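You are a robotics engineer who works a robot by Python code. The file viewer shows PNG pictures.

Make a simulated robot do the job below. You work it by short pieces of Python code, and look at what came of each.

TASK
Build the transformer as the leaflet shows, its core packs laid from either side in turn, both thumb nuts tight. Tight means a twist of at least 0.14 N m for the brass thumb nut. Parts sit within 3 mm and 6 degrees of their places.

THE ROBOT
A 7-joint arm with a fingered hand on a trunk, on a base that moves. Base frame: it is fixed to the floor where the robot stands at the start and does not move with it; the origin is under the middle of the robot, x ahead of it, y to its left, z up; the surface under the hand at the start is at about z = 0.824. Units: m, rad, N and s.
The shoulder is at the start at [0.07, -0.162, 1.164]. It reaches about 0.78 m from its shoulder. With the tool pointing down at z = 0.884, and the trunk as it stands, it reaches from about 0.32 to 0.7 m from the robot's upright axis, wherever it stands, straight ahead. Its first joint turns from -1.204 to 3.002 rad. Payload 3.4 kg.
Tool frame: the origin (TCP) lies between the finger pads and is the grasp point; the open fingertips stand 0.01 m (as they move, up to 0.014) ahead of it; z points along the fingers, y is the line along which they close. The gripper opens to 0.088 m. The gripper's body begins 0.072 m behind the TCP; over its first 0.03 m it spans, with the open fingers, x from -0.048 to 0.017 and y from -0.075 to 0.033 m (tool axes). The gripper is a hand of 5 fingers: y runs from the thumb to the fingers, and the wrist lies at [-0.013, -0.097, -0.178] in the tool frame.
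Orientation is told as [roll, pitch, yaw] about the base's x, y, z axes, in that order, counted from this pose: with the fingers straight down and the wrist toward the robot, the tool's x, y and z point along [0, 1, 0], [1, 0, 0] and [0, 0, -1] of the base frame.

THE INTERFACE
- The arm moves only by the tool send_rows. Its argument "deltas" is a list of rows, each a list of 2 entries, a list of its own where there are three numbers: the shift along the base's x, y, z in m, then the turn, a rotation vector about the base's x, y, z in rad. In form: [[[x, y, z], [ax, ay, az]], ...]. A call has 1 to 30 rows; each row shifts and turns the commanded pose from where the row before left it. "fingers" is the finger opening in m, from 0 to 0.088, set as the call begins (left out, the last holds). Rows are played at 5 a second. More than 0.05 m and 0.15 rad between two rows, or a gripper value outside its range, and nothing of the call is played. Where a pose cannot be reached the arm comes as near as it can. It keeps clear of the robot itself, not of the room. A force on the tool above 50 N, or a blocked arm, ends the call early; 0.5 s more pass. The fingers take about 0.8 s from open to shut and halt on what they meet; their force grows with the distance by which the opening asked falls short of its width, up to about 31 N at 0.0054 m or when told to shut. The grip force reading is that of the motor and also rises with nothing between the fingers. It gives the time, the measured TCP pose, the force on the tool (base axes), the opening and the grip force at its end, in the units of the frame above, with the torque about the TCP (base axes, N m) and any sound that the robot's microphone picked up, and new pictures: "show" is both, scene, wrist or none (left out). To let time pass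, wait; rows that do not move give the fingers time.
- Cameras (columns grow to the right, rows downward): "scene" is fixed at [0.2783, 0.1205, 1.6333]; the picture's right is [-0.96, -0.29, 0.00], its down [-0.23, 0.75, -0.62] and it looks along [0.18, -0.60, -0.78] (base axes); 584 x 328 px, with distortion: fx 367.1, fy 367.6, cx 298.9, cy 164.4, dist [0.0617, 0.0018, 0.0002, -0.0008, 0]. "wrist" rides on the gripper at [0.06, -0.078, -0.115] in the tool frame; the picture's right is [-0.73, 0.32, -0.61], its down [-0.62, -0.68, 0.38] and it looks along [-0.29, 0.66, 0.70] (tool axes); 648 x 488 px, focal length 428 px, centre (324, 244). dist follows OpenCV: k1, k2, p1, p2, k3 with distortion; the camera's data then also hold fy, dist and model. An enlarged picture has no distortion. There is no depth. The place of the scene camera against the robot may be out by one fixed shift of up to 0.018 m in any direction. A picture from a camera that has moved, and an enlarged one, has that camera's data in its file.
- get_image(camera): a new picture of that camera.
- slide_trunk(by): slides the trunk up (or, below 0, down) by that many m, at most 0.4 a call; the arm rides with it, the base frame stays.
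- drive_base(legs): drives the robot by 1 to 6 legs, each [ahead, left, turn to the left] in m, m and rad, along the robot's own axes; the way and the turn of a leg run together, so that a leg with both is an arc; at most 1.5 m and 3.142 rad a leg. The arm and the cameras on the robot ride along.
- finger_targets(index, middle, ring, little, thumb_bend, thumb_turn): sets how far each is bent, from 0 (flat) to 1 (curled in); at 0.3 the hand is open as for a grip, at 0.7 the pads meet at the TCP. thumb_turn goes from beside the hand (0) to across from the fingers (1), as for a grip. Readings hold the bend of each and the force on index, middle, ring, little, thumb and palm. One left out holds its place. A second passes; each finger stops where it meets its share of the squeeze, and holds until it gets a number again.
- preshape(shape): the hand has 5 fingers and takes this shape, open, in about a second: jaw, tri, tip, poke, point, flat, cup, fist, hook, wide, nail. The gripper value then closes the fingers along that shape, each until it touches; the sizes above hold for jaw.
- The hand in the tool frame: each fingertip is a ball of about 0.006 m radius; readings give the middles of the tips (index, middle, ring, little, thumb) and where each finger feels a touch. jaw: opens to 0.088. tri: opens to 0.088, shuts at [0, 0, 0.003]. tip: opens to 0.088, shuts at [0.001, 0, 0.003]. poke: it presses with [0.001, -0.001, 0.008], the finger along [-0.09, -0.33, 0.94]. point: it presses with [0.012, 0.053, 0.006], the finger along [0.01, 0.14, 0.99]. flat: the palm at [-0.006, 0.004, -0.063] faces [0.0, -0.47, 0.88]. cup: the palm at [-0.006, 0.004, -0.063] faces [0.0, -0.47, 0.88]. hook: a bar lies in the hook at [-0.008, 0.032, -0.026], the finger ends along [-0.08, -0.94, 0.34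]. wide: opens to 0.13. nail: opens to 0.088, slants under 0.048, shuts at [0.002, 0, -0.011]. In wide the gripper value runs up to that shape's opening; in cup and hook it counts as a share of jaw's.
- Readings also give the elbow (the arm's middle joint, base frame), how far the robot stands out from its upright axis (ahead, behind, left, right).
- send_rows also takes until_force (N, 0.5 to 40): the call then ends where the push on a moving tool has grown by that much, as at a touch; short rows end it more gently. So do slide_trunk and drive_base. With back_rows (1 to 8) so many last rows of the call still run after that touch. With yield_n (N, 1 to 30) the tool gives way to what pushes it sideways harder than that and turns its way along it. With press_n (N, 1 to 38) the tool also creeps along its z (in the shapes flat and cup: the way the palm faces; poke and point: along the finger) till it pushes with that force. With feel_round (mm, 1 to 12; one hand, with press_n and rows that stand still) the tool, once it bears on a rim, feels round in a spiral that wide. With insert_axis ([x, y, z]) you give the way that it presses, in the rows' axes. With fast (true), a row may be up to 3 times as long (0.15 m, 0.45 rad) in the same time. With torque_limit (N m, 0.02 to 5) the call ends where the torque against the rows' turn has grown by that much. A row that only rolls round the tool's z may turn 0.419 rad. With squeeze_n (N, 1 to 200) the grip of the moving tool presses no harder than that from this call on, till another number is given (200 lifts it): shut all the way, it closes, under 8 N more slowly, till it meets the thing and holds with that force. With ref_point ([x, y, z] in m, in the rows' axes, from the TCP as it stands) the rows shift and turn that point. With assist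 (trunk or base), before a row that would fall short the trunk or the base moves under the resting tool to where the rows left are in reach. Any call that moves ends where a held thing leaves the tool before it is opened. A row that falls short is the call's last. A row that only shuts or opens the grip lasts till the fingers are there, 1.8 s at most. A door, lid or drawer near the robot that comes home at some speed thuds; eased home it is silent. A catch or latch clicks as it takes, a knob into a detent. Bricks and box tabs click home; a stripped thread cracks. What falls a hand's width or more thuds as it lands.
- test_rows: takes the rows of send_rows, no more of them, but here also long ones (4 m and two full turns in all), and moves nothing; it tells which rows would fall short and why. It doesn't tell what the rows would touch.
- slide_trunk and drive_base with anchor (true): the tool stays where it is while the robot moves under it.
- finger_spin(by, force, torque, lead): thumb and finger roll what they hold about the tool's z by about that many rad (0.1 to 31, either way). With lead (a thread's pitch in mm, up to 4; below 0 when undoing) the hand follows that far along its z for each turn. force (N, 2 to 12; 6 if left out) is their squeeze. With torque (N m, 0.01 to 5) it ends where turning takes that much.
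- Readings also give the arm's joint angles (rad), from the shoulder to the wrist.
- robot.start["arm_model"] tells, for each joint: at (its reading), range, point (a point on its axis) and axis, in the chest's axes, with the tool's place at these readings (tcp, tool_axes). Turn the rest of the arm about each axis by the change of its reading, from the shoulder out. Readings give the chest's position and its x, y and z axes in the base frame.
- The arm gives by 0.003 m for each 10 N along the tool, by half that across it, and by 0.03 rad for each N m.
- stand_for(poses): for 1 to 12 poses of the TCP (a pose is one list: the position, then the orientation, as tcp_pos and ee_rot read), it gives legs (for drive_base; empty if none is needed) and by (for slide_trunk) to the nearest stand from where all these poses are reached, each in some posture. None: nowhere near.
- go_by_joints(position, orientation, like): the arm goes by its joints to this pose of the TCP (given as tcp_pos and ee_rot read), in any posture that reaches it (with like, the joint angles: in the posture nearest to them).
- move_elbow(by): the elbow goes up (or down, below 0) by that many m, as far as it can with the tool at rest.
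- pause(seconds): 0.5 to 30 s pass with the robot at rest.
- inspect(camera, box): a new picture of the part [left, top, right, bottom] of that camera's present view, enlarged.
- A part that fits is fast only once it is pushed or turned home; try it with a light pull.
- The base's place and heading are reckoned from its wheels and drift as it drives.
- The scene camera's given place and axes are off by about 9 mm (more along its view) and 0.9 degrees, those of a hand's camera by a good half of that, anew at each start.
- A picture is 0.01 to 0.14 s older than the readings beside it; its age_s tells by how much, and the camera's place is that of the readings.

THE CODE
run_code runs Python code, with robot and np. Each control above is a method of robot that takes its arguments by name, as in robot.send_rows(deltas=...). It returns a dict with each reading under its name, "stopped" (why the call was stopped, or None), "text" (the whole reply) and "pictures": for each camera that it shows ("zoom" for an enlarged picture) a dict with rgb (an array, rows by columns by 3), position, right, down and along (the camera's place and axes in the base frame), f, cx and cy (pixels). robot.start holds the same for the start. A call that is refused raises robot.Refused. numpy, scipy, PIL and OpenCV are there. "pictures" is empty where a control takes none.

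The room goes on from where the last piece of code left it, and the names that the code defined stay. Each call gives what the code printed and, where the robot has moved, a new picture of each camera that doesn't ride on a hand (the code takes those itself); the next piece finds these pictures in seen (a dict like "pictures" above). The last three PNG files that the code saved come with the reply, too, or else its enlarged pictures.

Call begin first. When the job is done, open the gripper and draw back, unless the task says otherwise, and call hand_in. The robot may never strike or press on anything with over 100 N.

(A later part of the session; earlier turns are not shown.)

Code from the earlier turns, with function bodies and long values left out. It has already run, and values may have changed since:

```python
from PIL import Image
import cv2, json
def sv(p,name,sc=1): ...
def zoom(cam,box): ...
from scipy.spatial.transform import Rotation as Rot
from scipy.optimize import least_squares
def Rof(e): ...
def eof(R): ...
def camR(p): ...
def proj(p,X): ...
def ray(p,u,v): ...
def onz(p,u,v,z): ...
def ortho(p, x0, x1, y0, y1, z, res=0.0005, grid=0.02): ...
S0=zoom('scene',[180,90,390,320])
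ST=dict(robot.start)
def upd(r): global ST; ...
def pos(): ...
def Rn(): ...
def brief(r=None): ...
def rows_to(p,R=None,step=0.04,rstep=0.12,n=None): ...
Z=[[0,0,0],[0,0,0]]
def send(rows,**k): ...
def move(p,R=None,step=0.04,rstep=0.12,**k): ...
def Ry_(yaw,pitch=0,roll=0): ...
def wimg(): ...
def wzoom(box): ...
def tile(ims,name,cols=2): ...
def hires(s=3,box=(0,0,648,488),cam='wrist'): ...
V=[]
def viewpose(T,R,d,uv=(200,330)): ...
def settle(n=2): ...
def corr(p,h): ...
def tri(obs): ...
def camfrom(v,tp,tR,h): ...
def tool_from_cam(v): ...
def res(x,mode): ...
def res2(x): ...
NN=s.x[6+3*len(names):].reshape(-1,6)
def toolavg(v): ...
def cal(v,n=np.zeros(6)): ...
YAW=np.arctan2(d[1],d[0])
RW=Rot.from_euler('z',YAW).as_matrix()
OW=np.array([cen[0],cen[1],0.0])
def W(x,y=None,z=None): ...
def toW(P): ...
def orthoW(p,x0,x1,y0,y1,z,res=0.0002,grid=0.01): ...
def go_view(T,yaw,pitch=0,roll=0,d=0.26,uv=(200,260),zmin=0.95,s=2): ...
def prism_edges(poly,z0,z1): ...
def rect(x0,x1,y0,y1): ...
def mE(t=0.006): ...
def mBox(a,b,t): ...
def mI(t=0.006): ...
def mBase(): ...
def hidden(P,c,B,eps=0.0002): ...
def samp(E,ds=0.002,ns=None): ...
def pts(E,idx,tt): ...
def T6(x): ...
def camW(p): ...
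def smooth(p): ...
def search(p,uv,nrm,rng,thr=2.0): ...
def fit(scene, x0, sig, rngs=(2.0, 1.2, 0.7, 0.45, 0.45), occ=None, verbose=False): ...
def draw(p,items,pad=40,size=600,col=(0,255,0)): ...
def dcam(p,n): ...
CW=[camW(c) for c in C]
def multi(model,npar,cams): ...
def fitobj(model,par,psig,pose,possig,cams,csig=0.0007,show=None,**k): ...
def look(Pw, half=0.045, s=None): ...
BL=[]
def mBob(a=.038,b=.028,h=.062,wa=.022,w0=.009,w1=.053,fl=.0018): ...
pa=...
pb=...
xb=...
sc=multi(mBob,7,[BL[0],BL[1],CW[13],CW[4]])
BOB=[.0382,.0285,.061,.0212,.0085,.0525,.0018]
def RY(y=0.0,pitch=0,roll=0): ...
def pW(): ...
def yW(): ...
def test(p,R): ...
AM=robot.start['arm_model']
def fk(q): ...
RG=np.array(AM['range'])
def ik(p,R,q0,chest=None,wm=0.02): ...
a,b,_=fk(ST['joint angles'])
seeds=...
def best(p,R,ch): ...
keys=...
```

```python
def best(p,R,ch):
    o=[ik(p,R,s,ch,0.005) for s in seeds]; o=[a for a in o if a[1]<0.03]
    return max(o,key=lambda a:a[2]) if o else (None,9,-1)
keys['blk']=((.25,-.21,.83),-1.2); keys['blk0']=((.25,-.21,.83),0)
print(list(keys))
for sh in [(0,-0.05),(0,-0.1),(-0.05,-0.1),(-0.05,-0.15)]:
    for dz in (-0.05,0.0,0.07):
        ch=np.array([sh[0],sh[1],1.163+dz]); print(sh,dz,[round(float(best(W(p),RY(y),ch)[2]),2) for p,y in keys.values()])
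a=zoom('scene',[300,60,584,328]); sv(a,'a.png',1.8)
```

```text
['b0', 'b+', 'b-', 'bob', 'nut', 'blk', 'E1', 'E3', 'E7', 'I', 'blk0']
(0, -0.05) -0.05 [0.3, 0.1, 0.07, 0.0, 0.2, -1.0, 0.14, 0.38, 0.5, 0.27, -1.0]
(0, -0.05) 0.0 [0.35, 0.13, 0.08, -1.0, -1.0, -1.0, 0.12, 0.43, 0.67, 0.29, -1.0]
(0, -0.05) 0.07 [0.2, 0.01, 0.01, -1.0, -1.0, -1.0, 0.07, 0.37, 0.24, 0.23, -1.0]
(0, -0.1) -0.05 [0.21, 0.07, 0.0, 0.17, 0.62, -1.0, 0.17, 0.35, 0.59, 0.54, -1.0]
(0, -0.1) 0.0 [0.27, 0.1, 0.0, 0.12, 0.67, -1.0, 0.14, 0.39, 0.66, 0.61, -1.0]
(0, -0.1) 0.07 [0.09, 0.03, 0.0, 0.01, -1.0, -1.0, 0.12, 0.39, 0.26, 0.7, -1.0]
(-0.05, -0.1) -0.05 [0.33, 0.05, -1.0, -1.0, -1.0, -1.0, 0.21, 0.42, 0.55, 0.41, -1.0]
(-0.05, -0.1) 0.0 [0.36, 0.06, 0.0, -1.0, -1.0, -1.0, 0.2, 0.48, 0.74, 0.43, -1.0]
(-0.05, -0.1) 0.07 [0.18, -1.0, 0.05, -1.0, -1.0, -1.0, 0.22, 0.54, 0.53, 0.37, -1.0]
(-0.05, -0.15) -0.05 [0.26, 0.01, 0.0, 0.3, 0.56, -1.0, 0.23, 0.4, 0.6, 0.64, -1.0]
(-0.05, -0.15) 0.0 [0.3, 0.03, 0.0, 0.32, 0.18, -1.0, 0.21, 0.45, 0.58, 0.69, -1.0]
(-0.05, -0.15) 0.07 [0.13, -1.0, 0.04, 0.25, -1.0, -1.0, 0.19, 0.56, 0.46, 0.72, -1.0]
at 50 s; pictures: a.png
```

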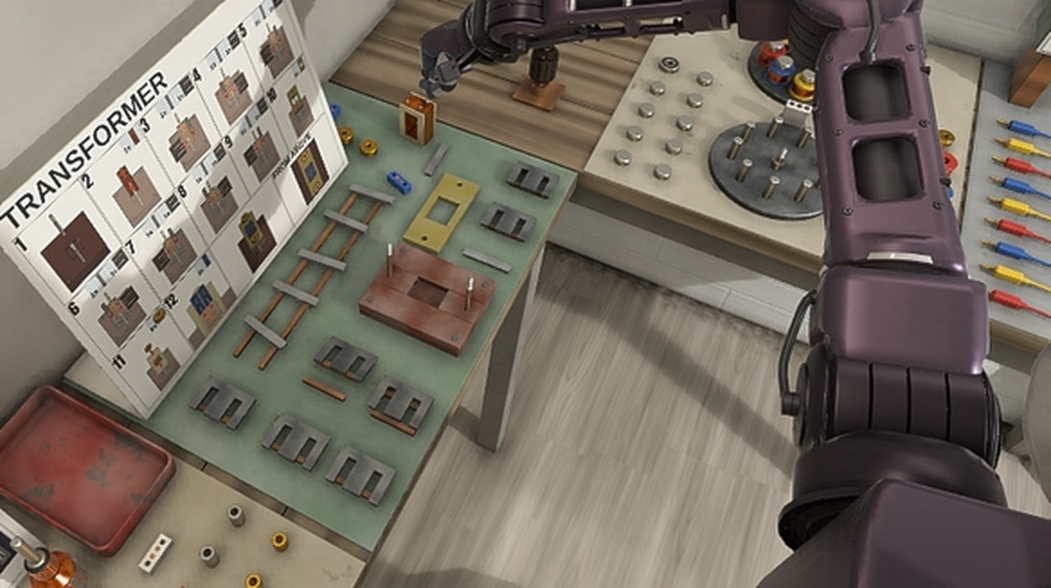

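```python
ZB=0.8490
def circ(cx,cy,z,r,n=12):
    a=np.arange(n)*2*np.pi/n; P=np.stack([cx+r*np.cos(a),cy+r*np.sin(a),np.full(n,z)],1); return [(P[i],P[(i+1)%n]) for i in range(n)]
def cyl(cx,cy,z0,z1,r,c):
    d=np.array([c[0]-cx,c[1]-cy]); D=np.linalg.norm(d); n=np.array([-d[1],d[0]])/D
    return [((cx+s*r*n[0],cy+s*r*n[1],z0),(cx+s*r*n[0],cy+s*r*n[1],z1)) for s in(-1,1)]
BP=[.0636,.0496,.8485,.00385,.8495,.003,.0019,.9116]
def mBase(c,a,b,z,rs,zs,r,rt,zt):
    E=[((-a,b,z),(a,b,z)),((-a,-b,z),(a,-b,z)),((a,-b,z),(a,b,z)),((-a,-b,z),(-a,b,z))]
    for sx in(-1,1):
        for sy in(-1,1): E+=circ(sx*.054,sy*.04,zs,rs)
        E+=cyl(sx*.05,0,ZB+.002,.909,r,c); E+=circ(sx*.05,0,zt,rt,8)
    return np.array(E,float),np.zeros((0,6))
I3=np.eye(3); O3=np.zeros(3)
def scB(x): return [(c,*mBase(c['position'],*x),O3,I3) for c in CW[:10]]
x,q=fit(scB,BP,[.001]*8,rngs=(1,.6,.4)); print(np.round(x*1000,2),q); BP=list(x)
tile([draw(p,[(E,B,t,R)],size=640,pad=15) for p,E,B,t,R in [scB(x)[i] for i in(1,7)]],'a.png',2)
def movecam(p,n):
    # n: shift and small turn (about the TCP) of the hand, in W
    q=dict(p); dR=Rot.from_rotvec(n[3:6]).as_matrix(); tp=p['tW']
    q['position']=tp+n[:3]+dR@(p['position']-tp); q['tW']=tp+n[:3]; q['RWt']=dR@p['RWt']
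    for k in('right','down','along'): q[k]=dR@p[k]
    return q
def camW(p):
    q=dict(p); q['position']=toW(p['position'])
    for k in('right','down','along'): q[k]=np.array(p[k])@RW
    q['tW']=toW(p['tp']); q['RWt']=RW.T@p['tR']; return q
def locate(p,ps=0.0007,rs=0.0015,occ=None,rngs=(1.5,1,.6,.4),yaws=None):
    smooth(p); E,B=mBase(p['position'],*BP)
    x,q=fit(lambda n:[(movecam(p,n),E,B,O3,I3)],np.zeros(6),[ps,ps,min(ps,0.001),rs,rs,yaws or rs],rngs=rngs,occ=occ)
    return movecam(p,x),x,q
for i in (1,2,4,11,12):
    p,x,q=locate(camW(cal(V[i]))); print(i,np.round(x*1000,2),q,np.round(NN[i]*1000,2) if i<10 else '')
```

```text
[ 63.84  49.67 848.69   3.87 849.16   2.86   2.07 911.85] [(223, 468), (239, 468), (191, 468), (220, 468), (277, 468), (277, 468), (285, 468), (248, 468), (207, 468), (203, 468)]
1 [-0.04  0.37 -0.16  0.06 -0.83 -0.02] [(310, 468)] [-0.06  0.15 -0.13  0.26 -1.19 -0.77]
2 [-0.59  0.13 -0.88 -0.37 -0.56 -1.  ] [(337, 468)] [-0.68 -0.32 -0.32  0.46 -0.15 -0.57]
4 [ 0.32 -0.34  0.5   0.18 -0.93  0.05] [(340, 468)] [ 0.15 -0.34  0.58 -0.39 -0.16  0.43]
11 [-0.15  0.24 -1.2   0.42  1.37 -0.18] [(188, 468)] 
12 [ 0.56  0.13 -0.25  0.97  0.7   0.47] [(158, 468)]
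at 50 s; pictures: a.png
```

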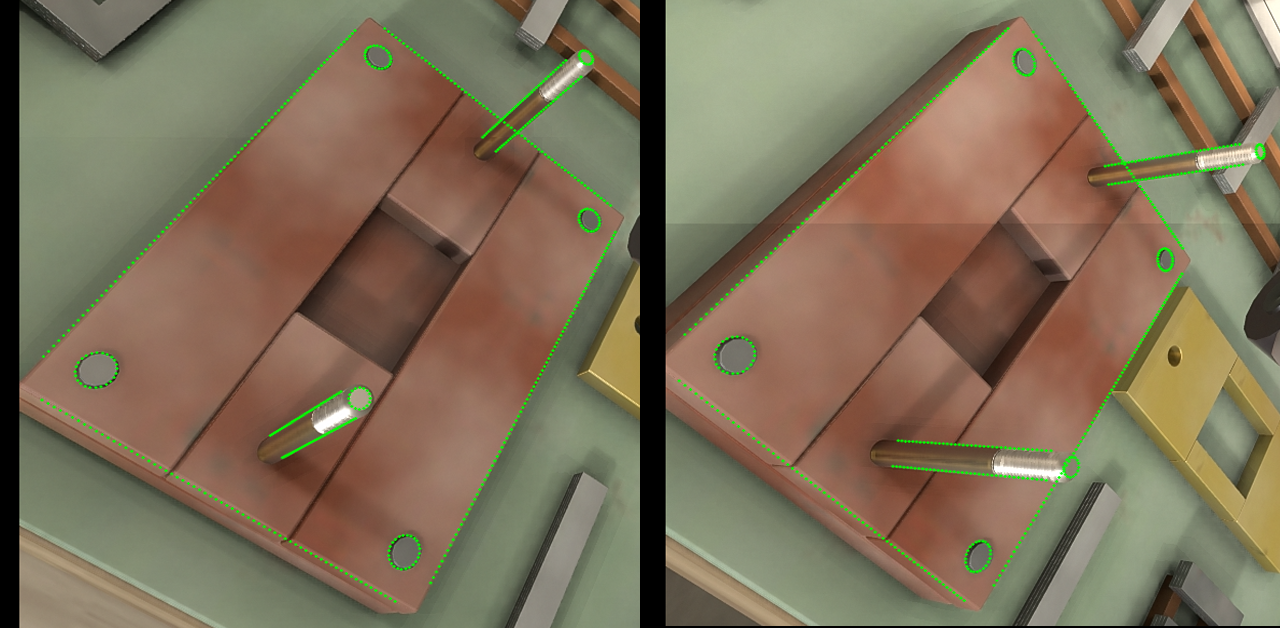

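```python
def mBase(c,a,b,z,rb,rs,zs,r,r2,rt,zt):
    E=[]
    for ax,h,l in((0,a,b),(1,b,a)):
        for s in(-1,1):
            u=s*c[ax]-(h-rb); w=c[2]-(z-rb)
            if u<-0.004:
                n=np.array([w,-u]); n/=np.linalg.norm(n); e=s*(h-rb+rb*n[0]); zz=z-rb+rb*n[1]
                E.append(((e,-l,zz),(e,l,zz)) if ax==0 else ((-l,e,zz),(l,e,zz)))
    for sx in(-1,1):
        for sy in(-1,1): E+=circ(sx*.054,sy*.04,zs,rs)
        E+=cyl(sx*.05,0,ZB+.001,.893,r,c)+cyl(sx*.05,0,.897,.909,r2,c); E+=circ(sx*.05,0,zt,rt,8)
    return np.array(E,float),np.zeros((0,6))
BP=[.064,.05,.8488,.001,.00387,.8492,.0028,.003,.002,.9118]
def scB(x): return [(c,*mBase(c['position'],*x),O3,I3) for c in CW[:10]]
x,q=fit(scB,BP,[.001,.001,.0003,.001]+[.001]*6,rngs=(1,.6,.4)); print(np.round(x*1000,2),q); BP=list(x)
for i in (1,2,4):
    p,x,q=locate(camW(cal(V[i]))); print(i,np.round(x*1000,2),q,np.round(NN[i]*1000,2))
move(W(0.0,0.08,1.0),RY(-0.3)); brief()
r=upd(robot.drive_base(legs=[[0,-0.14,0]])); print(r['text'])
```

```text
[6.3770e+01 4.9600e+01 8.4901e+02 2.7000e-01 3.8600e+00 8.4913e+02
 3.1200e+00 2.8700e+00 2.0700e+00 9.1185e+02] [(224, 411), (243, 411), (188, 348), (183, 348), (216, 397), (229, 397), (299, 460), (178, 348), (211, 411), (160, 348)]
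1 [ 0.04  0.29 -0.46  0.11 -1.66 -0.2 ] [(295, 411)] [-0.06  0.15 -0.13  0.26 -1.19 -0.77]
2 [-0.49  0.05 -0.66 -1.21 -0.19 -0.03] [(232, 348)] [-0.68 -0.32 -0.32  0.46 -0.15 -0.57]
4 [ 0.3  -0.35  0.43 -0.02 -1.37  0.88] [(295, 397)] [ 0.15 -0.34  0.58 -0.39 -0.16  0.43]
t 52.6 p [0.4374, -0.2995, 1.0015] e [0.001, 0.0, -0.488] F [-0.8, 1.0, 0.2] M [0.0, 0.0, 0.01] w 0.0003 g 0.1 ff [0.0, 0.0, 0.0, 0.0, 0.0, 0.0] stop None
time: 54.4
tcp_pos: [0.4375, -0.4374, 1.001]
ee_rot: [0.001, 0.002, -0.491]
wrist_force: [0.0, 0.5, -0.1]
moment: [0.02, -0.03, 0.02]
grip_width: 0.0003
grasp_force: 0.1
shape: fist
bend: [1.0, 1.0, 1.0, 1.0, 0.86, 0.85]
finger forces: [0.1, 0.1, 0.0, 0.0, 0.0, 0.0]
fingertips: [[0.0031, -0.0045, -0.0476], [-0.0085, -0.006, -0.0491], [-0.0211, -0.0084, -0.0532], [-0.0317, -0.0081, -0.0561], [0.0148, 0.0152, -0.0148]]
joint angles: [-0.476, 2.145, 0.258, 2.276, -2.091, 1.025, -1.396]
elbow: [0.1746, -0.5512, 1.3067]
trunk travel left (down, up): [-0.651, 0.289]
robot x, y, heading: [0.0031, -0.1376, -0.003]
stands out: [0.473, 0.261, 0.261, 0.498]
chest position: [0.0004, -0.1394, 1.1648]
chest axes: [[1.0, -0.0008, -0.0003], [0.0008, 1.0, 0.0028], [0.0003, -0.0028, 1.0]]
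at 54 s; pictures: scene
```

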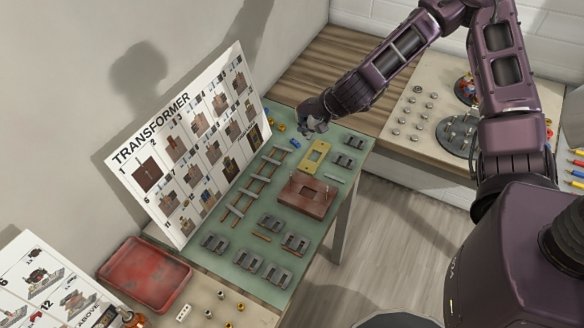

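```python
def hv(s=2,box=(0,0,648,488)):
    p=camW(cal(hires(s,box))); smooth(p); return p
def reloc(views=((0,0.27),(-0.5,0.27),(0.3,0.27)),zmin=0.96,occ=None,big=True):
    global OW,RW,YAW
    raw=[]
    for y,d in views:
        R=RY(y); p=viewpose(W(0,0,0.85),R,d,(170,320)); p[2]=max(p[2],zmin); move(p,R); settle(); raw.append(hires(2))
    for it in range(2):
        cs=[camW(cal(v)) for v in raw]; ms=[mBase(c['position'],*BP) for c in cs]
        for c in cs: smooth(c)
        def sc(x):
            t,R=T6([x[0],x[1],0,0,0,x[2]]); return [(movecam(c,x[3+6*i:9+6*i]),*ms[i],t,R) for i,c in enumerate(cs)]
        x,q=fit(sc,np.zeros(3+6*len(cs)),[.005,.005,.02]+([.0005]*3+[.0012]*3)*len(cs),rngs=(6,4,2.5,1.5,1,.6) if (it==0 and big) else (1.5,1,.6,.4),occ=occ)
        print(np.round(x[:3]*1000,2),q); OW=W(x[0],x[1],0); YAW+=x[2]; RW=Rot.from_euler('z',YAW).as_matrix()
    print(np.round(x[3:].reshape(-1,6)*1000,1),OW,YAW)
    return [draw(p,[(E,B,t,R)],size=430,pad=15) for p,E,B,t,R in sc(x)]
tile(reloc(),'a.png',3)
upd(robot.preshape(shape='tri')); move(W(0,0,0.98),RY(0))
ims=[]
for w in (0.06,0.038,0.0):
    send([Z]*5,fingers=w); brief(); print(ST['fingertips'])
    p=hv(2); im=p['rgb'].copy()
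    for ft in ST['fingertips']:
        P=p['tW']+p['RWt']@np.array(ft); u=proj(p,P)[0]; cv2.circle(im,(int(u[0]),int(u[1])),int(p['f']*0.006/np.linalg.norm(P-p['position'])),(0,255,0),1)
    ims.append(im[380:900,430:860])
tile(ims,'b.png',3)
```

```text
[-0.53 -0.86 -1.75] [(303, 411), (256, 348), (306, 411)]
[0.   0.03 0.03] [(302, 411), (256, 348), (304, 411)]
[[-0.  -0.2 -0.9  1.  -1.6 -0.4]
 [-0.3  0.   0.1  1.3 -0.7  0. ]
 [ 0.3  0.1 -1.3  1.  -1.5  0.3]] [ 0.41963668 -0.37866832  0.        ] -0.19002307912382468
t 63.3 p [0.4215, -0.377, 0.9776] e [0.003, 0.002, -0.191] F [-1.4, -0.2, -0.5] M [-0.03, 0.01, 0.0] w 0.0609 g 0.1 ff [0.0, 0.0, 0.0, 0.1, 0.0, 0.0] stop None
[[0.0079, 0.0358, 0.0034], [-0.0081, 0.0347, 0.0028], [-0.0211, -0.0056, -0.0461], [-0.0297, -0.007, -0.0528], [0.0, -0.0373, 0.0027]]
t 64.9 p [0.4215, -0.377, 0.9776] e [0.003, 0.002, -0.191] F [-0.8, -0.8, -0.2] M [0.01, 0.02, 0.0] w 0.0366 g 0.0 ff [0.0, 0.1, 0.1, 0.1, 0.0, 0.0] stop None
[[0.0076, 0.025, 0.003], [-0.0076, 0.0252, 0.0029], [-0.0211, -0.0066, -0.0479], [-0.0308, -0.0064, -0.0517], [0.0, -0.0244, 0.0027]]
t 67.7 p [0.4215, -0.377, 0.9776] e [0.003, 0.002, -0.191] F [-0.3, 0.3, -0.2] M [0.03, -0.02, 0.0] w 0.0 g 31.3 ff [0.0, 0.0, 0.1, 0.1, 0.0, 0.0] stop None
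[[0.0059, -0.0014, 0.0003], [-0.0087, -0.0099, -0.0044], [-0.0204, -0.0063, -0.0532], [-0.0308, -0.0067, -0.0577], [-0.0001, 0.0144, -0.006]]
at 68 s; pictures: scene, a.png, b.png
```

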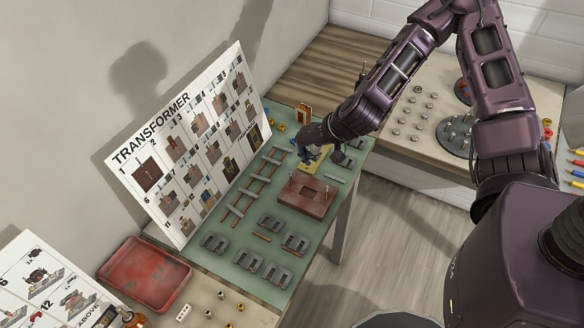

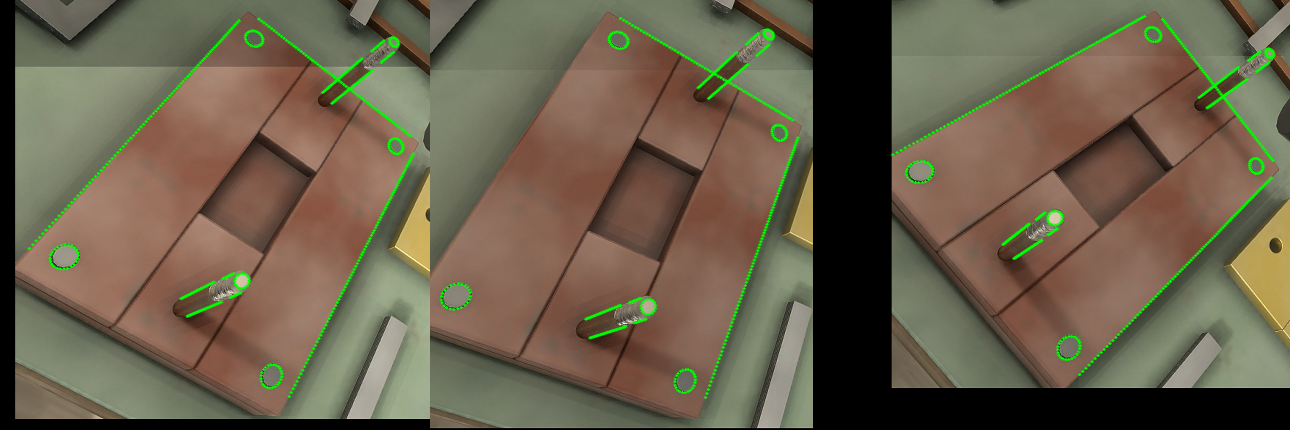

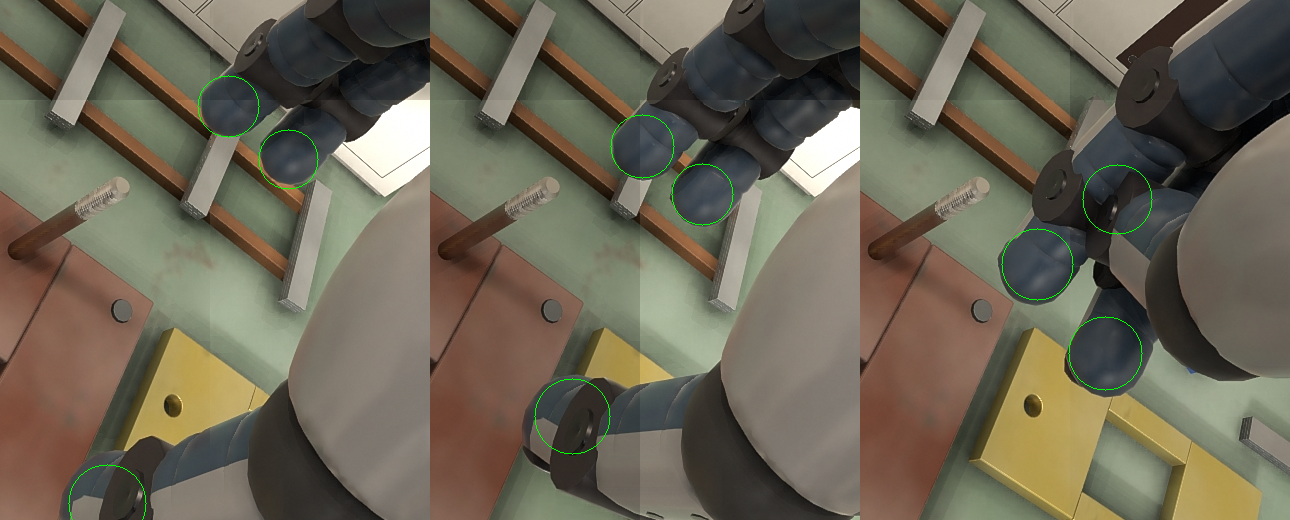

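```python
def mv(p,y=None,R=None,step=0.04,fix=True,tol=0.0012,**k):
    R=R if R is not None else (RY(y) if y is not None else None)
    r=move(W(p),R,step=step,**k)
    if r['stopped']: return r
    r=settle(1)
    if fix:
        e=np.linalg.norm(W(p)-pos()); er=0 if R is None else Rot.from_matrix(R@Rn().T).magnitude()
        if e>tol or er>0.008: r=move(W(p),R); r=settle(1)
    return r
def bw():
    print('W',np.round(pW()*1000,1),np.round(yW(),3),'F',np.round(np.array(ST['wrist_force'])@RW,1),'M',ST['moment'],'w',ST['grip_width'],'g',ST['grasp_force'],ST['finger forces'],ST['stopped'] or '', extra())
def extra():
    known=('time','tcp_pos','ee_rot','wrist_force','moment','grip_width','grasp_force','shape','bend','finger forces','fingertips','joint angles','elbow','trunk travel','robot x','stands out','chest','joints allow')
    return ' | '.join(l for l in ST['text'].split('\n') if not l.startswith(known))
send([Z]*4,fingers=0.062)
print(test(W(.1376,-.2378,0.93),RY(-.135)))
mv([.1376,-.2378,0.98],-.135); bw(); mv([.1376,-.2378,0.925],-.135); bw(); print(ST['joint angles'])
p=hv(2)
x,ims=fitobj(mBob,BOB,[0]*7,[.1376,-.2378,.8254,0,0,-.135],[.002,.002,0.0003,0,0,.03],[p],csig=0.0003)
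print(test(W(.1376,-.2378,0.879),RY(-.135)))
tile([cv2.resize(p['rgb'],(644,484)),ims[0]],'a.png')
```

```text
every row is in reach
W [ 137.5 -236.9  980.1] [ 0.     0.003 -0.135] F [-0.5  0.4  0.5] M [0.02, 0.0, 0.01] w 0.0596 g 0.1 [0.1, 0.0, 0.0, 0.0, 0.0, 0.1]  mean force: [0.3, -0.12, 0.34]
W [ 137.8 -237.2  924.6] [ 0.     0.003 -0.135] F [-0.2  0.8 -0.4] M [0.01, 0.02, -0.02] w 0.0596 g 0.1 [0.0, 0.0, 0.0, 0.0, 0.1, 0.0]  mean force: [-0.12, -0.05, -0.33]
[-0.826, 2.03, 0.178, 1.412, -1.496, 0.377, -2.553]
[ 137.03 -236.97  825.38] [ 0.     0.    -0.123] [38.2 28.5 61.  21.2  8.5 52.5  1.8] [(19, 351)]
every row is in reach
at 75 s; pictures: scene, a.png
```

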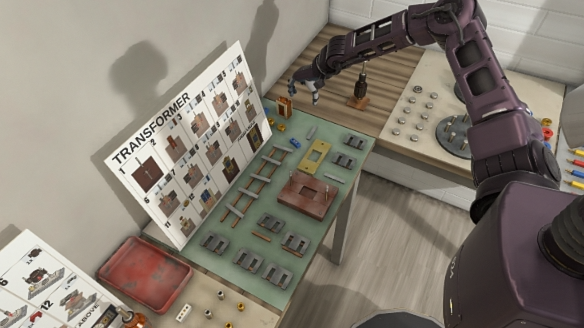

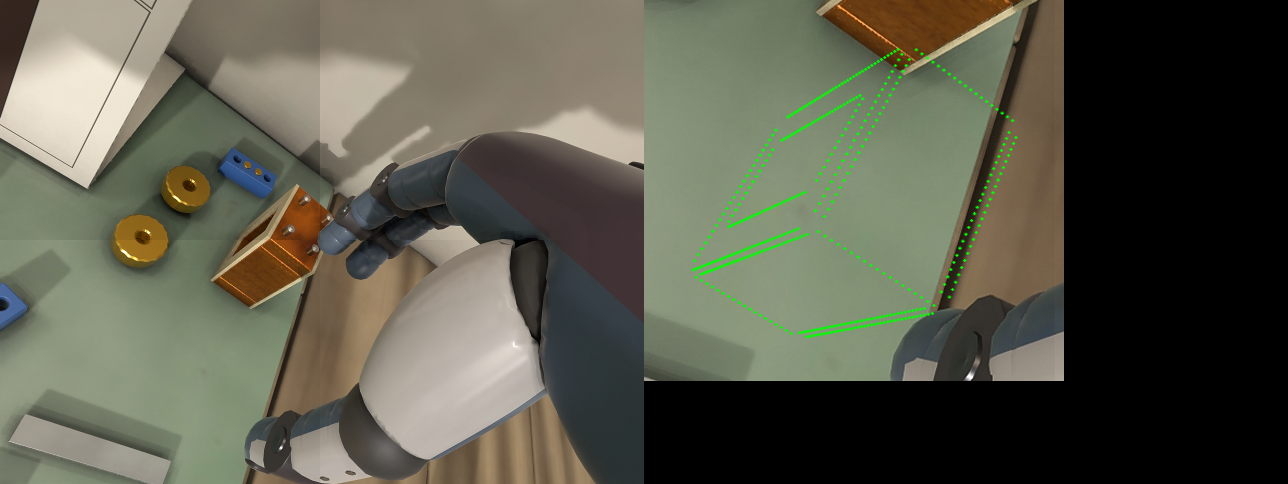

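```python
a=zoom('scene',[255,85,375,165]); sv(a,'a.png',2)
S1=zoom('scene',[180,90,390,320]); 
d=np.abs(S1['rgb'].astype(int)-S0['rgb'].astype(int)).astype(np.uint8)
tile([S0,S1,d],'b.png',2)
for uv in [(212,280),(251,307)]: print(onz(p,uv[0]*2,uv[1]*2,0.8254))
```

```text
[ 0.18744732 -0.22244456  0.8254    ]
[ 0.18475485 -0.24931424  0.8254    ]
at 75 s; pictures: a.png, b.png
```

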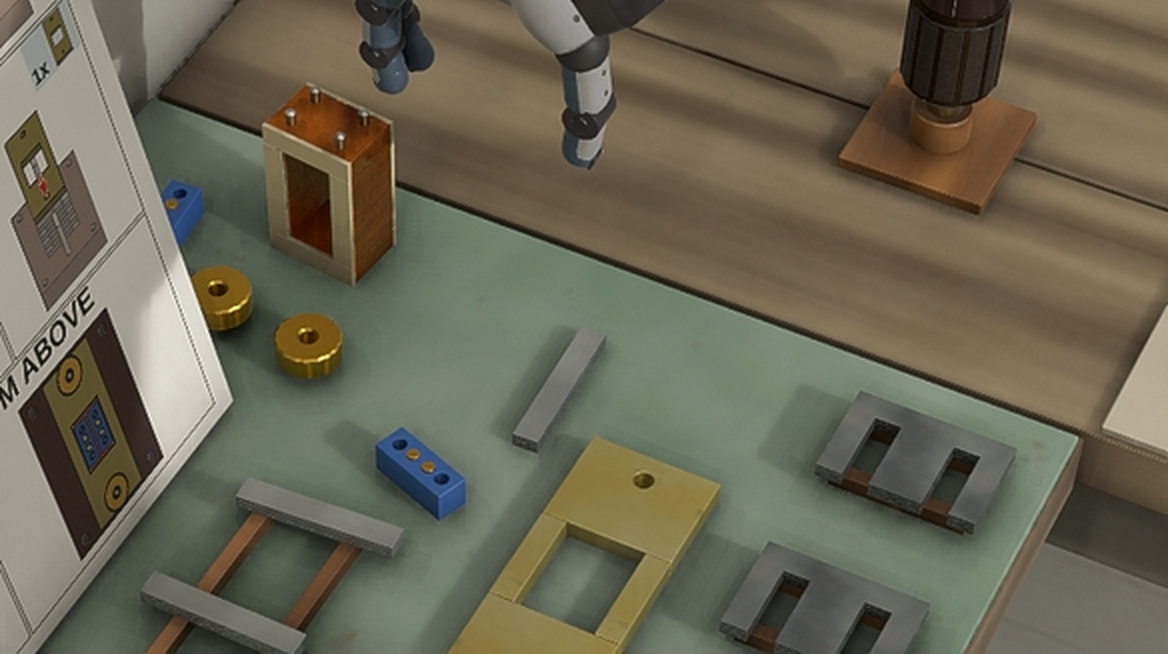

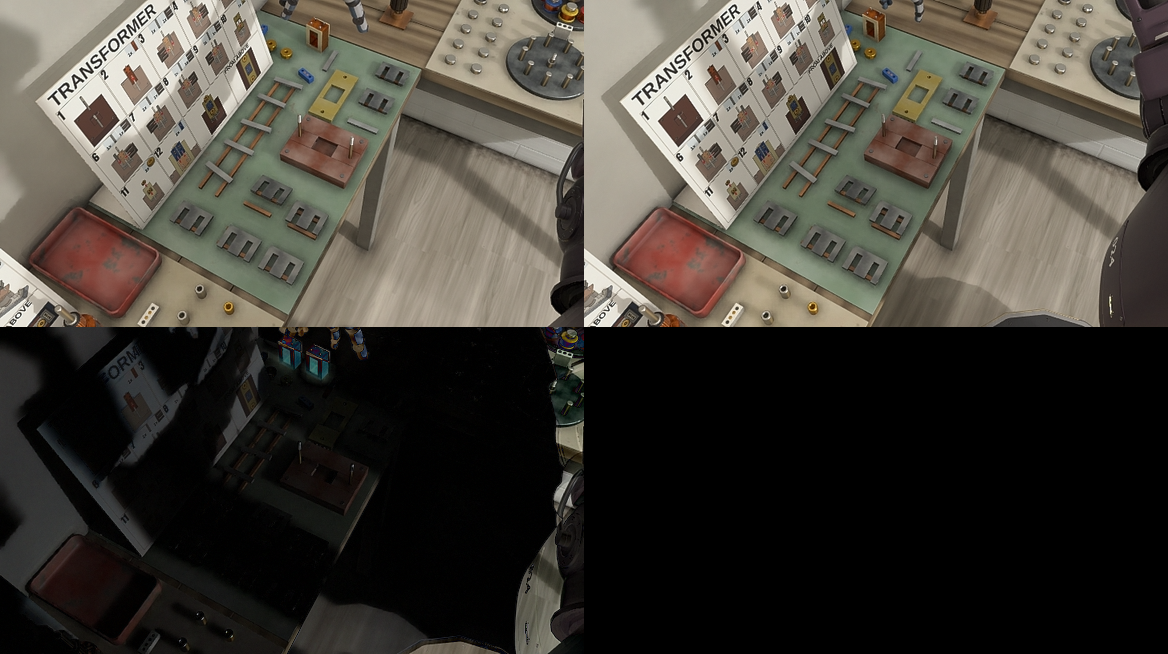

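```python
x,ims=fitobj(mBob,BOB,[0]*7,[.205,-.238,.8254,0,0,-.12],[.003,.003,0.0003,0,0,.05],[p],csig=0.0003,rngs=(4,2.5,1.5,1,.5))
xb=x
print(test(W(x[0],x[1],0.925),RY(x[5])));print(test(W(x[0],x[1],0.879),RY(x[5])))
tile(ims,'a.png',1)
```

```text
[ 204.08 -237.74  825.53] [ 0.     0.    -0.114] [38.2 28.5 61.  21.2  8.5 52.5  1.8] [(291, 351)]
would fall short: row 1 (row 1: joint 1, 7 at its end (1 is at the shoulder); short by 0.006 m and 0.0 rad; another posture of the arm reaches the last pose; with assist the robot looks for a place from which the rows are in reach)
would fall short: row 1 (row 1: joint 1, 7 at its end (1 is at the shoulder); short by 0.026 m and 0.0 rad; another posture of the arm reaches the last pose; with assist the robot looks for a place from which the rows are in reach)
at 75 s; pictures: scene, a.png
```

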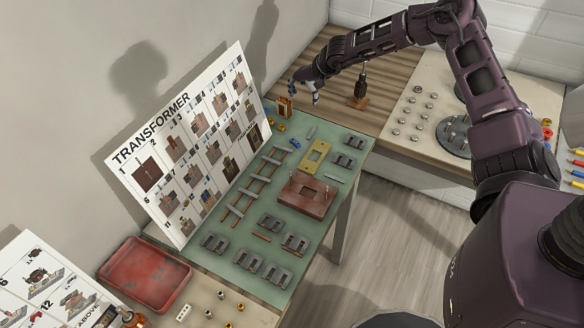

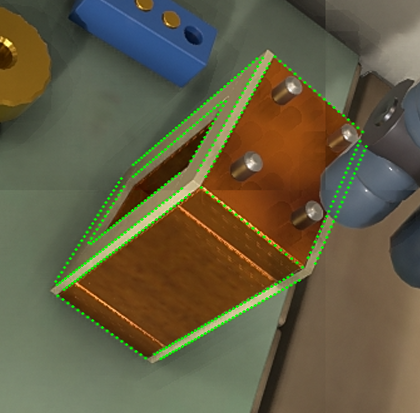

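```python
keys={'b0':((0,0,.9),0),'bob':((.204,-.238,.879),-.114),'bobh':((.204,-.238,.96),-.114),'blk':((.25,-.21,.83),-1.5),'blk0':((.25,-.21,.83),0),'nut':((.218,-.185,.83),-.3)}
print(list(keys))
for sh in [(0,-0.14),(0,-0.2),(0,-0.25),(0.03,-0.22)]:
    for dz in (-0.12,-0.06,0.0):
        ch=np.array([sh[0],sh[1],1.163+dz]); print(sh,dz,[round(float(best(W(p_),RY(y),ch)[2]),2) for p_,y in keys.values()])
print(robot.stand_for(poses=[list(W(.204,-.238,.879))+list(eof(RY(-.114))),list(W(0,0,.9))+list(eof(RY(0)))])['text'])
```

```text
['b0', 'bob', 'bobh', 'blk', 'blk0', 'nut']
(0, -0.14) -0.12 [0.12, 0.06, 0.0, -1.0, -1.0, 0.52]
(0, -0.14) -0.06 [0.12, 0.07, 0.05, -1.0, -1.0, 0.62]
(0, -0.14) 0.0 [0.16, 0.03, 0.07, -1.0, -1.0, 0.63]
(0, -0.2) -0.12 [0.08, 0.36, 0.29, -1.0, 0.12, 0.44]
(0, -0.2) -0.06 [0.07, 0.42, 0.35, -1.0, 0.1, 0.54]
(0, -0.2) 0.0 [0.13, 0.46, 0.4, -1.0, 0.0, 0.66]
(0, -0.25) -0.12 [0.09, 0.42, 0.34, 0.0, 0.38, 0.38]
(0, -0.25) -0.06 [0.08, 0.52, 0.38, -1.0, 0.41, 0.46]
(0, -0.25) 0.0 [0.13, 0.65, 0.46, -1.0, 0.4, 0.57]
(0.03, -0.22) -0.12 [-1.0, 0.42, 0.43, 0.03, 0.34, 0.38]
(0.03, -0.22) -0.06 [-1.0, 0.54, 0.44, 0.08, 0.38, 0.47]
(0.03, -0.22) 0.0 [0.01, 0.64, 0.49, 0.13, 0.39, 0.56]
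legs: [[0.0, -0.15, 0.0]]
by: 0.0
at 75 s; pictures: scene
```

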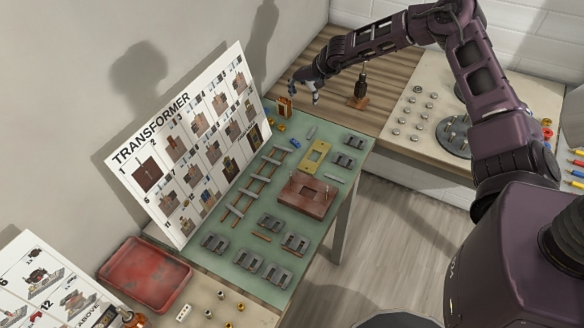

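```python
mv([.14,-.17,0.97],-.114,fix=False)
r=upd(robot.drive_base(legs=[[0,-0.08,0]])); print(r['stopped'],r['robot x, y, heading']); bw()
print(test(W(.204,-.238,0.93),RY(-.114)))
mv([.204,-.238,0.97],-.114,fix=False);mv([.204,-.238,0.925],-.114); bw(); print(ST['joint angles'])
p=hv(2)
xb,ims=fitobj(mBob,BOB,[0]*7,[.204,-.238,.8254,0,0,-.114],[.003,.003,0.0003,0,0,.03],[p],csig=0.0003,rngs=(4,2.5,1.5,1,.5))
print(test(W(xb[0],xb[1],0.879),RY(xb[5])))
tile([cv2.resize(p['rgb'],(644,484)),ims[0]],'a.png')
```

```text
None [0.0015, -0.2153, 0.001]
W [ 151.9 -247.9  971.1] [-0.002 -0.002 -0.114] F [-0.1  0.3  0.7] M [-0.02, 0.0, 0.0] w 0.0596 g 0.1 [0.1, 0.0, 0.0, 0.0, 0.0, 0.0]  
every row is in reach
W [ 204.6 -237.7  924.9] [ 0.001  0.001 -0.113] F [-0.7 -0.7  0.6] M [0.03, 0.0, -0.03] w 0.0596 g 0.1 [0.0, 0.1, 0.0, 0.0, 0.0, 0.0]  mean force: [0.25, -0.11, 0.08]
[-1.03, 2.269, 0.3, 1.328, -1.466, 0.353, -2.37]
[ 203.74 -238.46  825.84] [ 0.     0.    -0.114] [38.2 28.5 61.  21.2  8.5 52.5  1.8] [(337, 351)]
every row is in reach
at 81 s; pictures: scene, a.png
```

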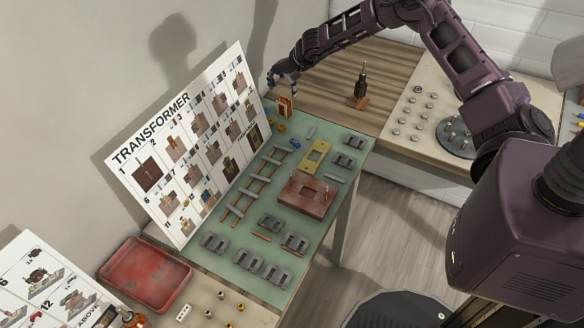

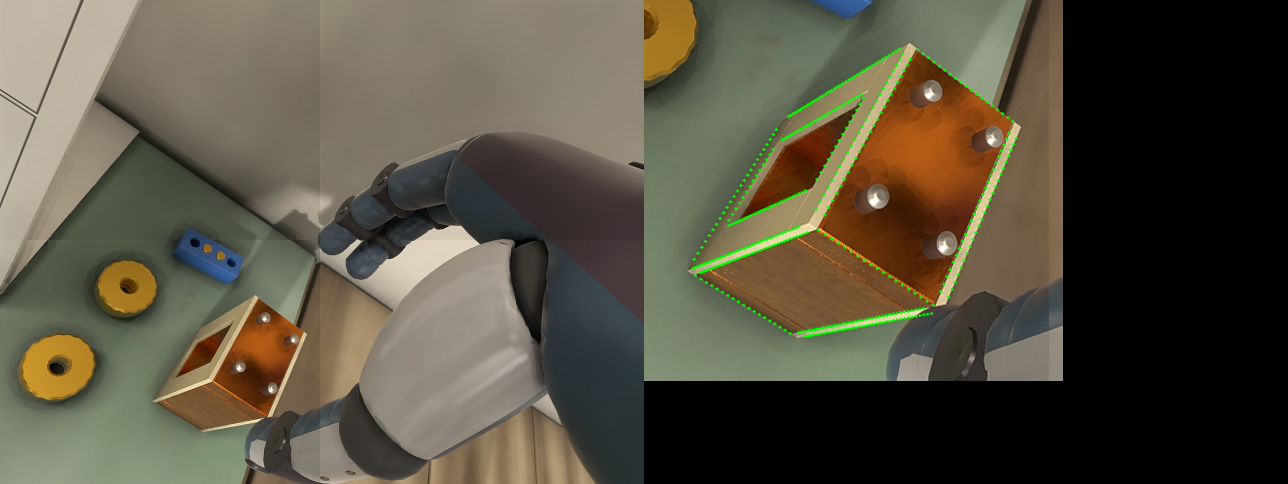

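```python
send([Z]*3,fingers=0.054)
r=move(W(xb[0],xb[1],0.879),RY(xb[5]),step=0.01,until_force=4); settle(); bw()
p=hv(2); x,ims=fitobj(mBob,BOB,[0]*7,xb[:6],[.003,.003,0.001,0,0,.03],[p],csig=0.0003)
print('bobbin - tcp',np.round((x[:3]-p['tW'])*1000,1))
if np.linalg.norm((x[:2]-p['tW'][:2]))<0.002:
    send([Z]*4,fingers=0.044); bw()
    send([Z]*6,fingers=0.0,squeeze_n=15); bw(); print(ST['fingertips'])
    move(pos()+[0,0,0.03],step=0.008); settle(3); bw()
p=hv(2)
def heldfit(p,model,par,t0,R0_,sig=(.002,.002,.002,.03,.03,.03),occ=None,**k):
    E,B=model(*par)
    def sc(x): return [(p,E,B,t0+x[:3],Rot.from_rotvec(x[3:6]).as_matrix()@R0_)]
    x,q=fit(sc,np.zeros(6),sig,occ=occ,**k); _,_,_,t,R=sc(x)[0]
    return t,R,q,draw(p,[(E,B,t,R)],size=484)
t,R,q,im=heldfit(p,mBob,BOB,p['tW']+[0,0,-0.0535],Rot.from_euler('z',xb[5]).as_matrix())
print(np.round((t-p['tW'])*1000,1),Rot.from_matrix(R).as_euler('xyz'),q)
tile([cv2.resize(p['rgb'],(644,484)),im],'a.png')
```

```text
W [ 204.4 -240.3  878. ] [ 0.001  0.001 -0.113] F [-0.8  0.3  0. ] M [0.01, -0.02, 0.01] w 0.0524 g 0.0 [0.1, 0.1, 0.0, 0.0, 0.0, 0.0]  mean force: [0.02, 0.09, -0.19]
[ 203.87 -238.87  825.7 ] [ 0.     0.    -0.113] [38.2 28.5 61.  21.2  8.5 52.5  1.8] [(293, 351)]
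bobbin - tcp [ -0.8   1.4 -52.7]
W [ 204.4 -240.3  878. ] [ 0.001  0.001 -0.113] F [-0.5  0.5  0.1] M [-0.01, 0.03, -0.01] w 0.0442 g 0.1 [0.0, 0.0, 0.1, 0.0, 0.0, 0.0]  mean force: [0.15, -0.18, -0.01]
W [ 203.9 -239.7  878.8] [ 0.001  0.001 -0.113] F [-0.1 -0.   0.8] M [-0.02, -0.04, -0.03] w 0.031 g 14.9 [7.0, 7.6, 0.0, 0.1, 13.9, 0.1]  mean force: [0.33, -0.12, 0.08] | touch: [[0.0081, 0.0192, 0.0028], [-0.0076, 0.0199, 0.0031], -, -, [0.0004, -0.0198, 0.0034]]
[[0.0082, 0.0223, 0.0029], [-0.0073, 0.0223, 0.0029], [-0.0211, -0.0048, -0.0555], [-0.0305, -0.0052, -0.0586], [-0.0006, -0.0228, 0.0031]]
W [ 204.4 -239.3  907. ] [ 0.001  0.001 -0.113] F [-0.2 -0.  -2. ] M [0.01, 0.0, 0.02] w 0.0309 g 14.9 [6.8, 7.2, 0.0, 0.0, 14.0, 0.1]  mean force: [0.0, 0.11, -2.18] | touch: [[0.0079, 0.0194, 0.0039], [-0.0071, 0.019, 0.0029], -, -, [-0.0001, -0.0197, 0.0026]]
[ -1.    1.  -52.9] [-0.01513094  0.00173938 -0.11675947] [(290, 351)]
at 91 s; pictures: scene, a.png
```

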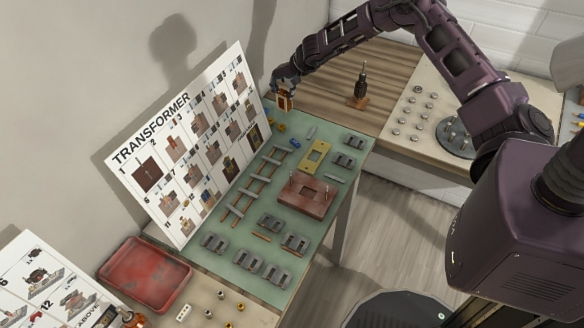

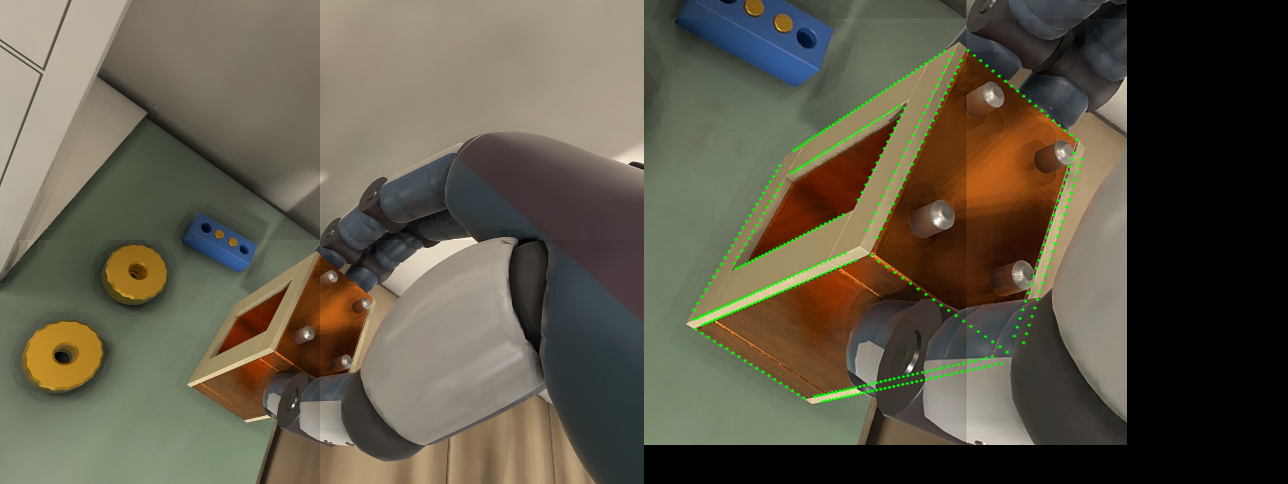

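```python
p0=p; HB=(p['RWt'].T@(t-p['tW']),p['RWt'].T@R)
mv([.19,-.238,1.0],-.114,fix=False,step=0.025); mv([0.04,-.17,1.0],0,fix=False,step=0.03)
r=upd(robot.drive_base(legs=[[0,0.19,0]])); print(r['stopped'],r['robot x, y, heading']); bw(); print(ST['joint angles'])
tile(reloc(views=((0,0.30),(-0.3,0.30),(0.25,0.30)),zmin=0.99),'a.png',3); bw()
```

```text
None [0.0038, -0.0248, 0.007]
W [   6.8   15.6 1001.1] [-0.003 -0.006  0.   ] F [ 0.6  0.3 -1.7] M [-0.03, 0.01, -0.02] w 0.0309 g 15.1 [7.4, 6.7, 0.0, 0.0, 14.2, 0.0]  touch: [[0.0069, 0.019, 0.0031], [-0.0074, 0.0189, 0.0039], -, -, [0.0004, -0.02, 0.0029]]
[-0.178, 2.129, -0.148, 2.213, -2.063, 0.635, -1.826]
[2.06 0.45 2.37] [(263, 411), (205, 348), (226, 411)]
[0.   0.01 0.14] [(260, 411), (207, 348), (228, 411)]
[[ 0.   0.4  0.4 -0.3 -0.3 -1. ]
 [-0.2 -0.3 -0.1 -0.1  0.6  0.8]
 [ 0.1 -0.1 -0.6  0.1 -0.5  0.2]] [ 0.42175609 -0.37860083  0.        ] -0.18750914864816937
W [ -33.2  -29.  1007.9] [ 0.004 -0.002  0.25 ] F [ 0.7 -0.2 -2.2] M [-0.01, -0.01, 0.01] w 0.0311 g 14.6 [7.3, 6.6, 0.1, 0.1, 13.9, 0.0]  mean force: [-0.1, 0.12, -2.04] | touch: [[0.0084, 0.0186, 0.0033], [-0.0086, 0.019, 0.0036], -, -, [-0.0003, -0.0204, 0.0033]]
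at 103 s; pictures: scene, a.png
```

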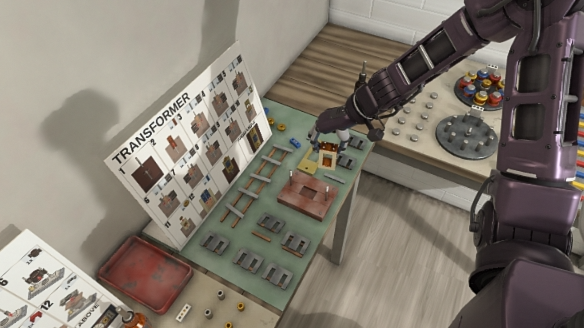

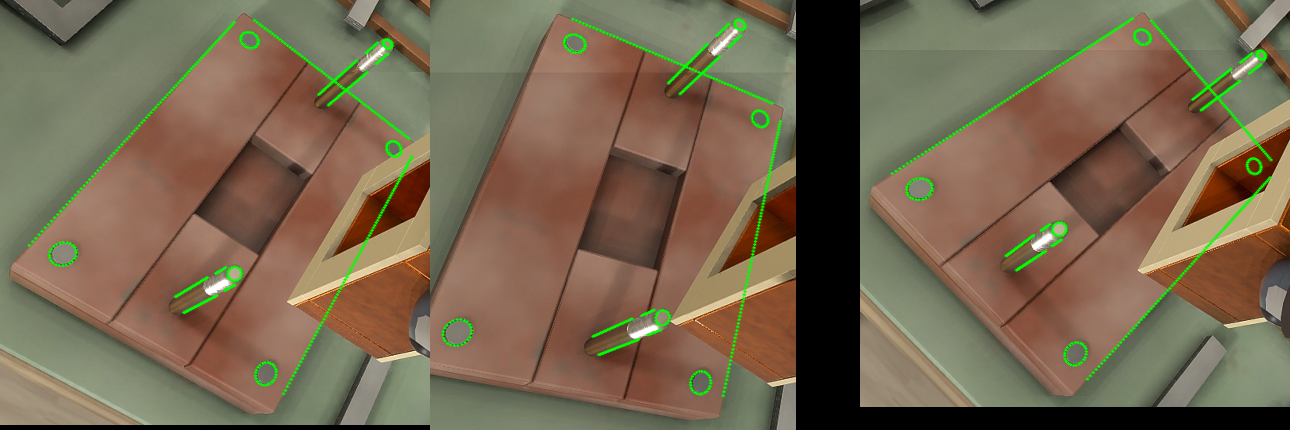

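```python
PALM=np.array([(440,150),(478,126),(540,128),(648,158),(648,488),(560,488),(540,410),(430,472),(375,472),(328,425),(338,372),(358,325),(400,262),(430,215)],float)
def addmask(p,tips=None):
    tips=np.array(tips if tips is not None else ST['fingertips']); k=p['f']/427.7
    to=lambda uv:((np.array(uv,float)-[324,244])*k+[p['cx'],p['cy']])
    m=np.zeros(p['rgb'].shape[:2],np.uint8); cv2.fillPoly(m,[to(PALM).astype(np.int32)],1)
    for i,ft in enumerate(tips):
        P=p['tW']+p['RWt']@ft; u=proj(p,P)[0]; r=p['f']*0.0068/np.linalg.norm(P-p['position'])
        e=to((372,415)) if i==4 else to((455,180+25*i)); cv2.circle(m,tuple(int(a) for a in u),int(r),1,-1)
        u2=proj(p,p['tW']+p['RWt']@(ft+[0,0,-0.012]))[0]
        cv2.line(m,tuple(int(a) for a in u),tuple(int(a) for a in u2),1,int(2*r))
        cv2.line(m,tuple(int(a) for a in u2),tuple(int(a) for a in e),1,int(3.0*r))
    p['mask']=m>0; return p
def snap(s=3,box=(0,120,430,488)):
    return addmask(hv(s,box))
def held(p,H): return p['tW']+p['RWt']@H[0], p['RWt']@H[1]
def toH(p,t,R): return (p['RWt'].T@(t-p['tW']),p['RWt'].T@R)
def eul(R): return np.round(Rot.from_matrix(R).as_euler('xyz'),4)
def target(H,t,R):
    Rt=R@H[1].T; return np.array(t)-Rt@H[0],Rt
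def dmove(d,rv=(0,0,0),n=1,ref=None,still=2,**k):
    # shift and turn told in the work frame
    d=RW@np.array(d,float); rv=RW@np.array(rv,float)
    if ref is not None: k['ref_point']=list(RW@np.array(ref,float))
    r=send([[list(d/n),list(rv/n)]]*n+([Z]*still if 'until_force' not in k else []),**k)
    return r
tp,Rt=target(HB,[0,0,0.92],I3); mv(tp+[0,0,0.02],R=RW@Rt,fix=False); 
tp,Rt=target(HB,[0,0,0.856],I3); mv(tp,R=RW@Rt,step=0.02); bw()
p=snap(); t,R=held(p,HB); p,n,q=locate(p,occ=[(mBob(*BOB)[1],t,R)]); print(np.round(n*1000,2),q)
t,R=held(p,HB); t,R,q,im=heldfit(p,mBob,BOB,t,R,rngs=(1.5,1,.6,.4,.3)); print(np.round(t*1000,2),eul(R),q)
Image.fromarray(draw(p,[(*mBob(*BOB),t,R),(*mBase(p['position'],*BP),O3,I3)],size=1200,pad=0)).save('a.png')
```

```text
W [ 1.800e+00 -4.000e-01  9.088e+02] [ 0.015 -0.004  0.007] F [ 0.3  1.1 -2.4] M [0.0, 0.0, 0.02] w 0.0311 g 14.5 [7.2, 6.6, 0.0, 0.0, 13.8, 0.0]  mean force: [0.23, -0.2, -1.65] | touch: [[0.0081, 0.0195, 0.0034], [-0.0086, 0.0201, 0.0044], -, -, [0.0008, -0.0202, 0.0032]]
[-0.26 -0.35  0.3  -0.53  0.18  0.21] [(102, 258)]
[5.5000e-01 2.8700e+00 8.5648e+02] [ 0.0283 -0.0039  0.0019] [(234, 351)]
at 107 s; pictures: scene, a.png
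```

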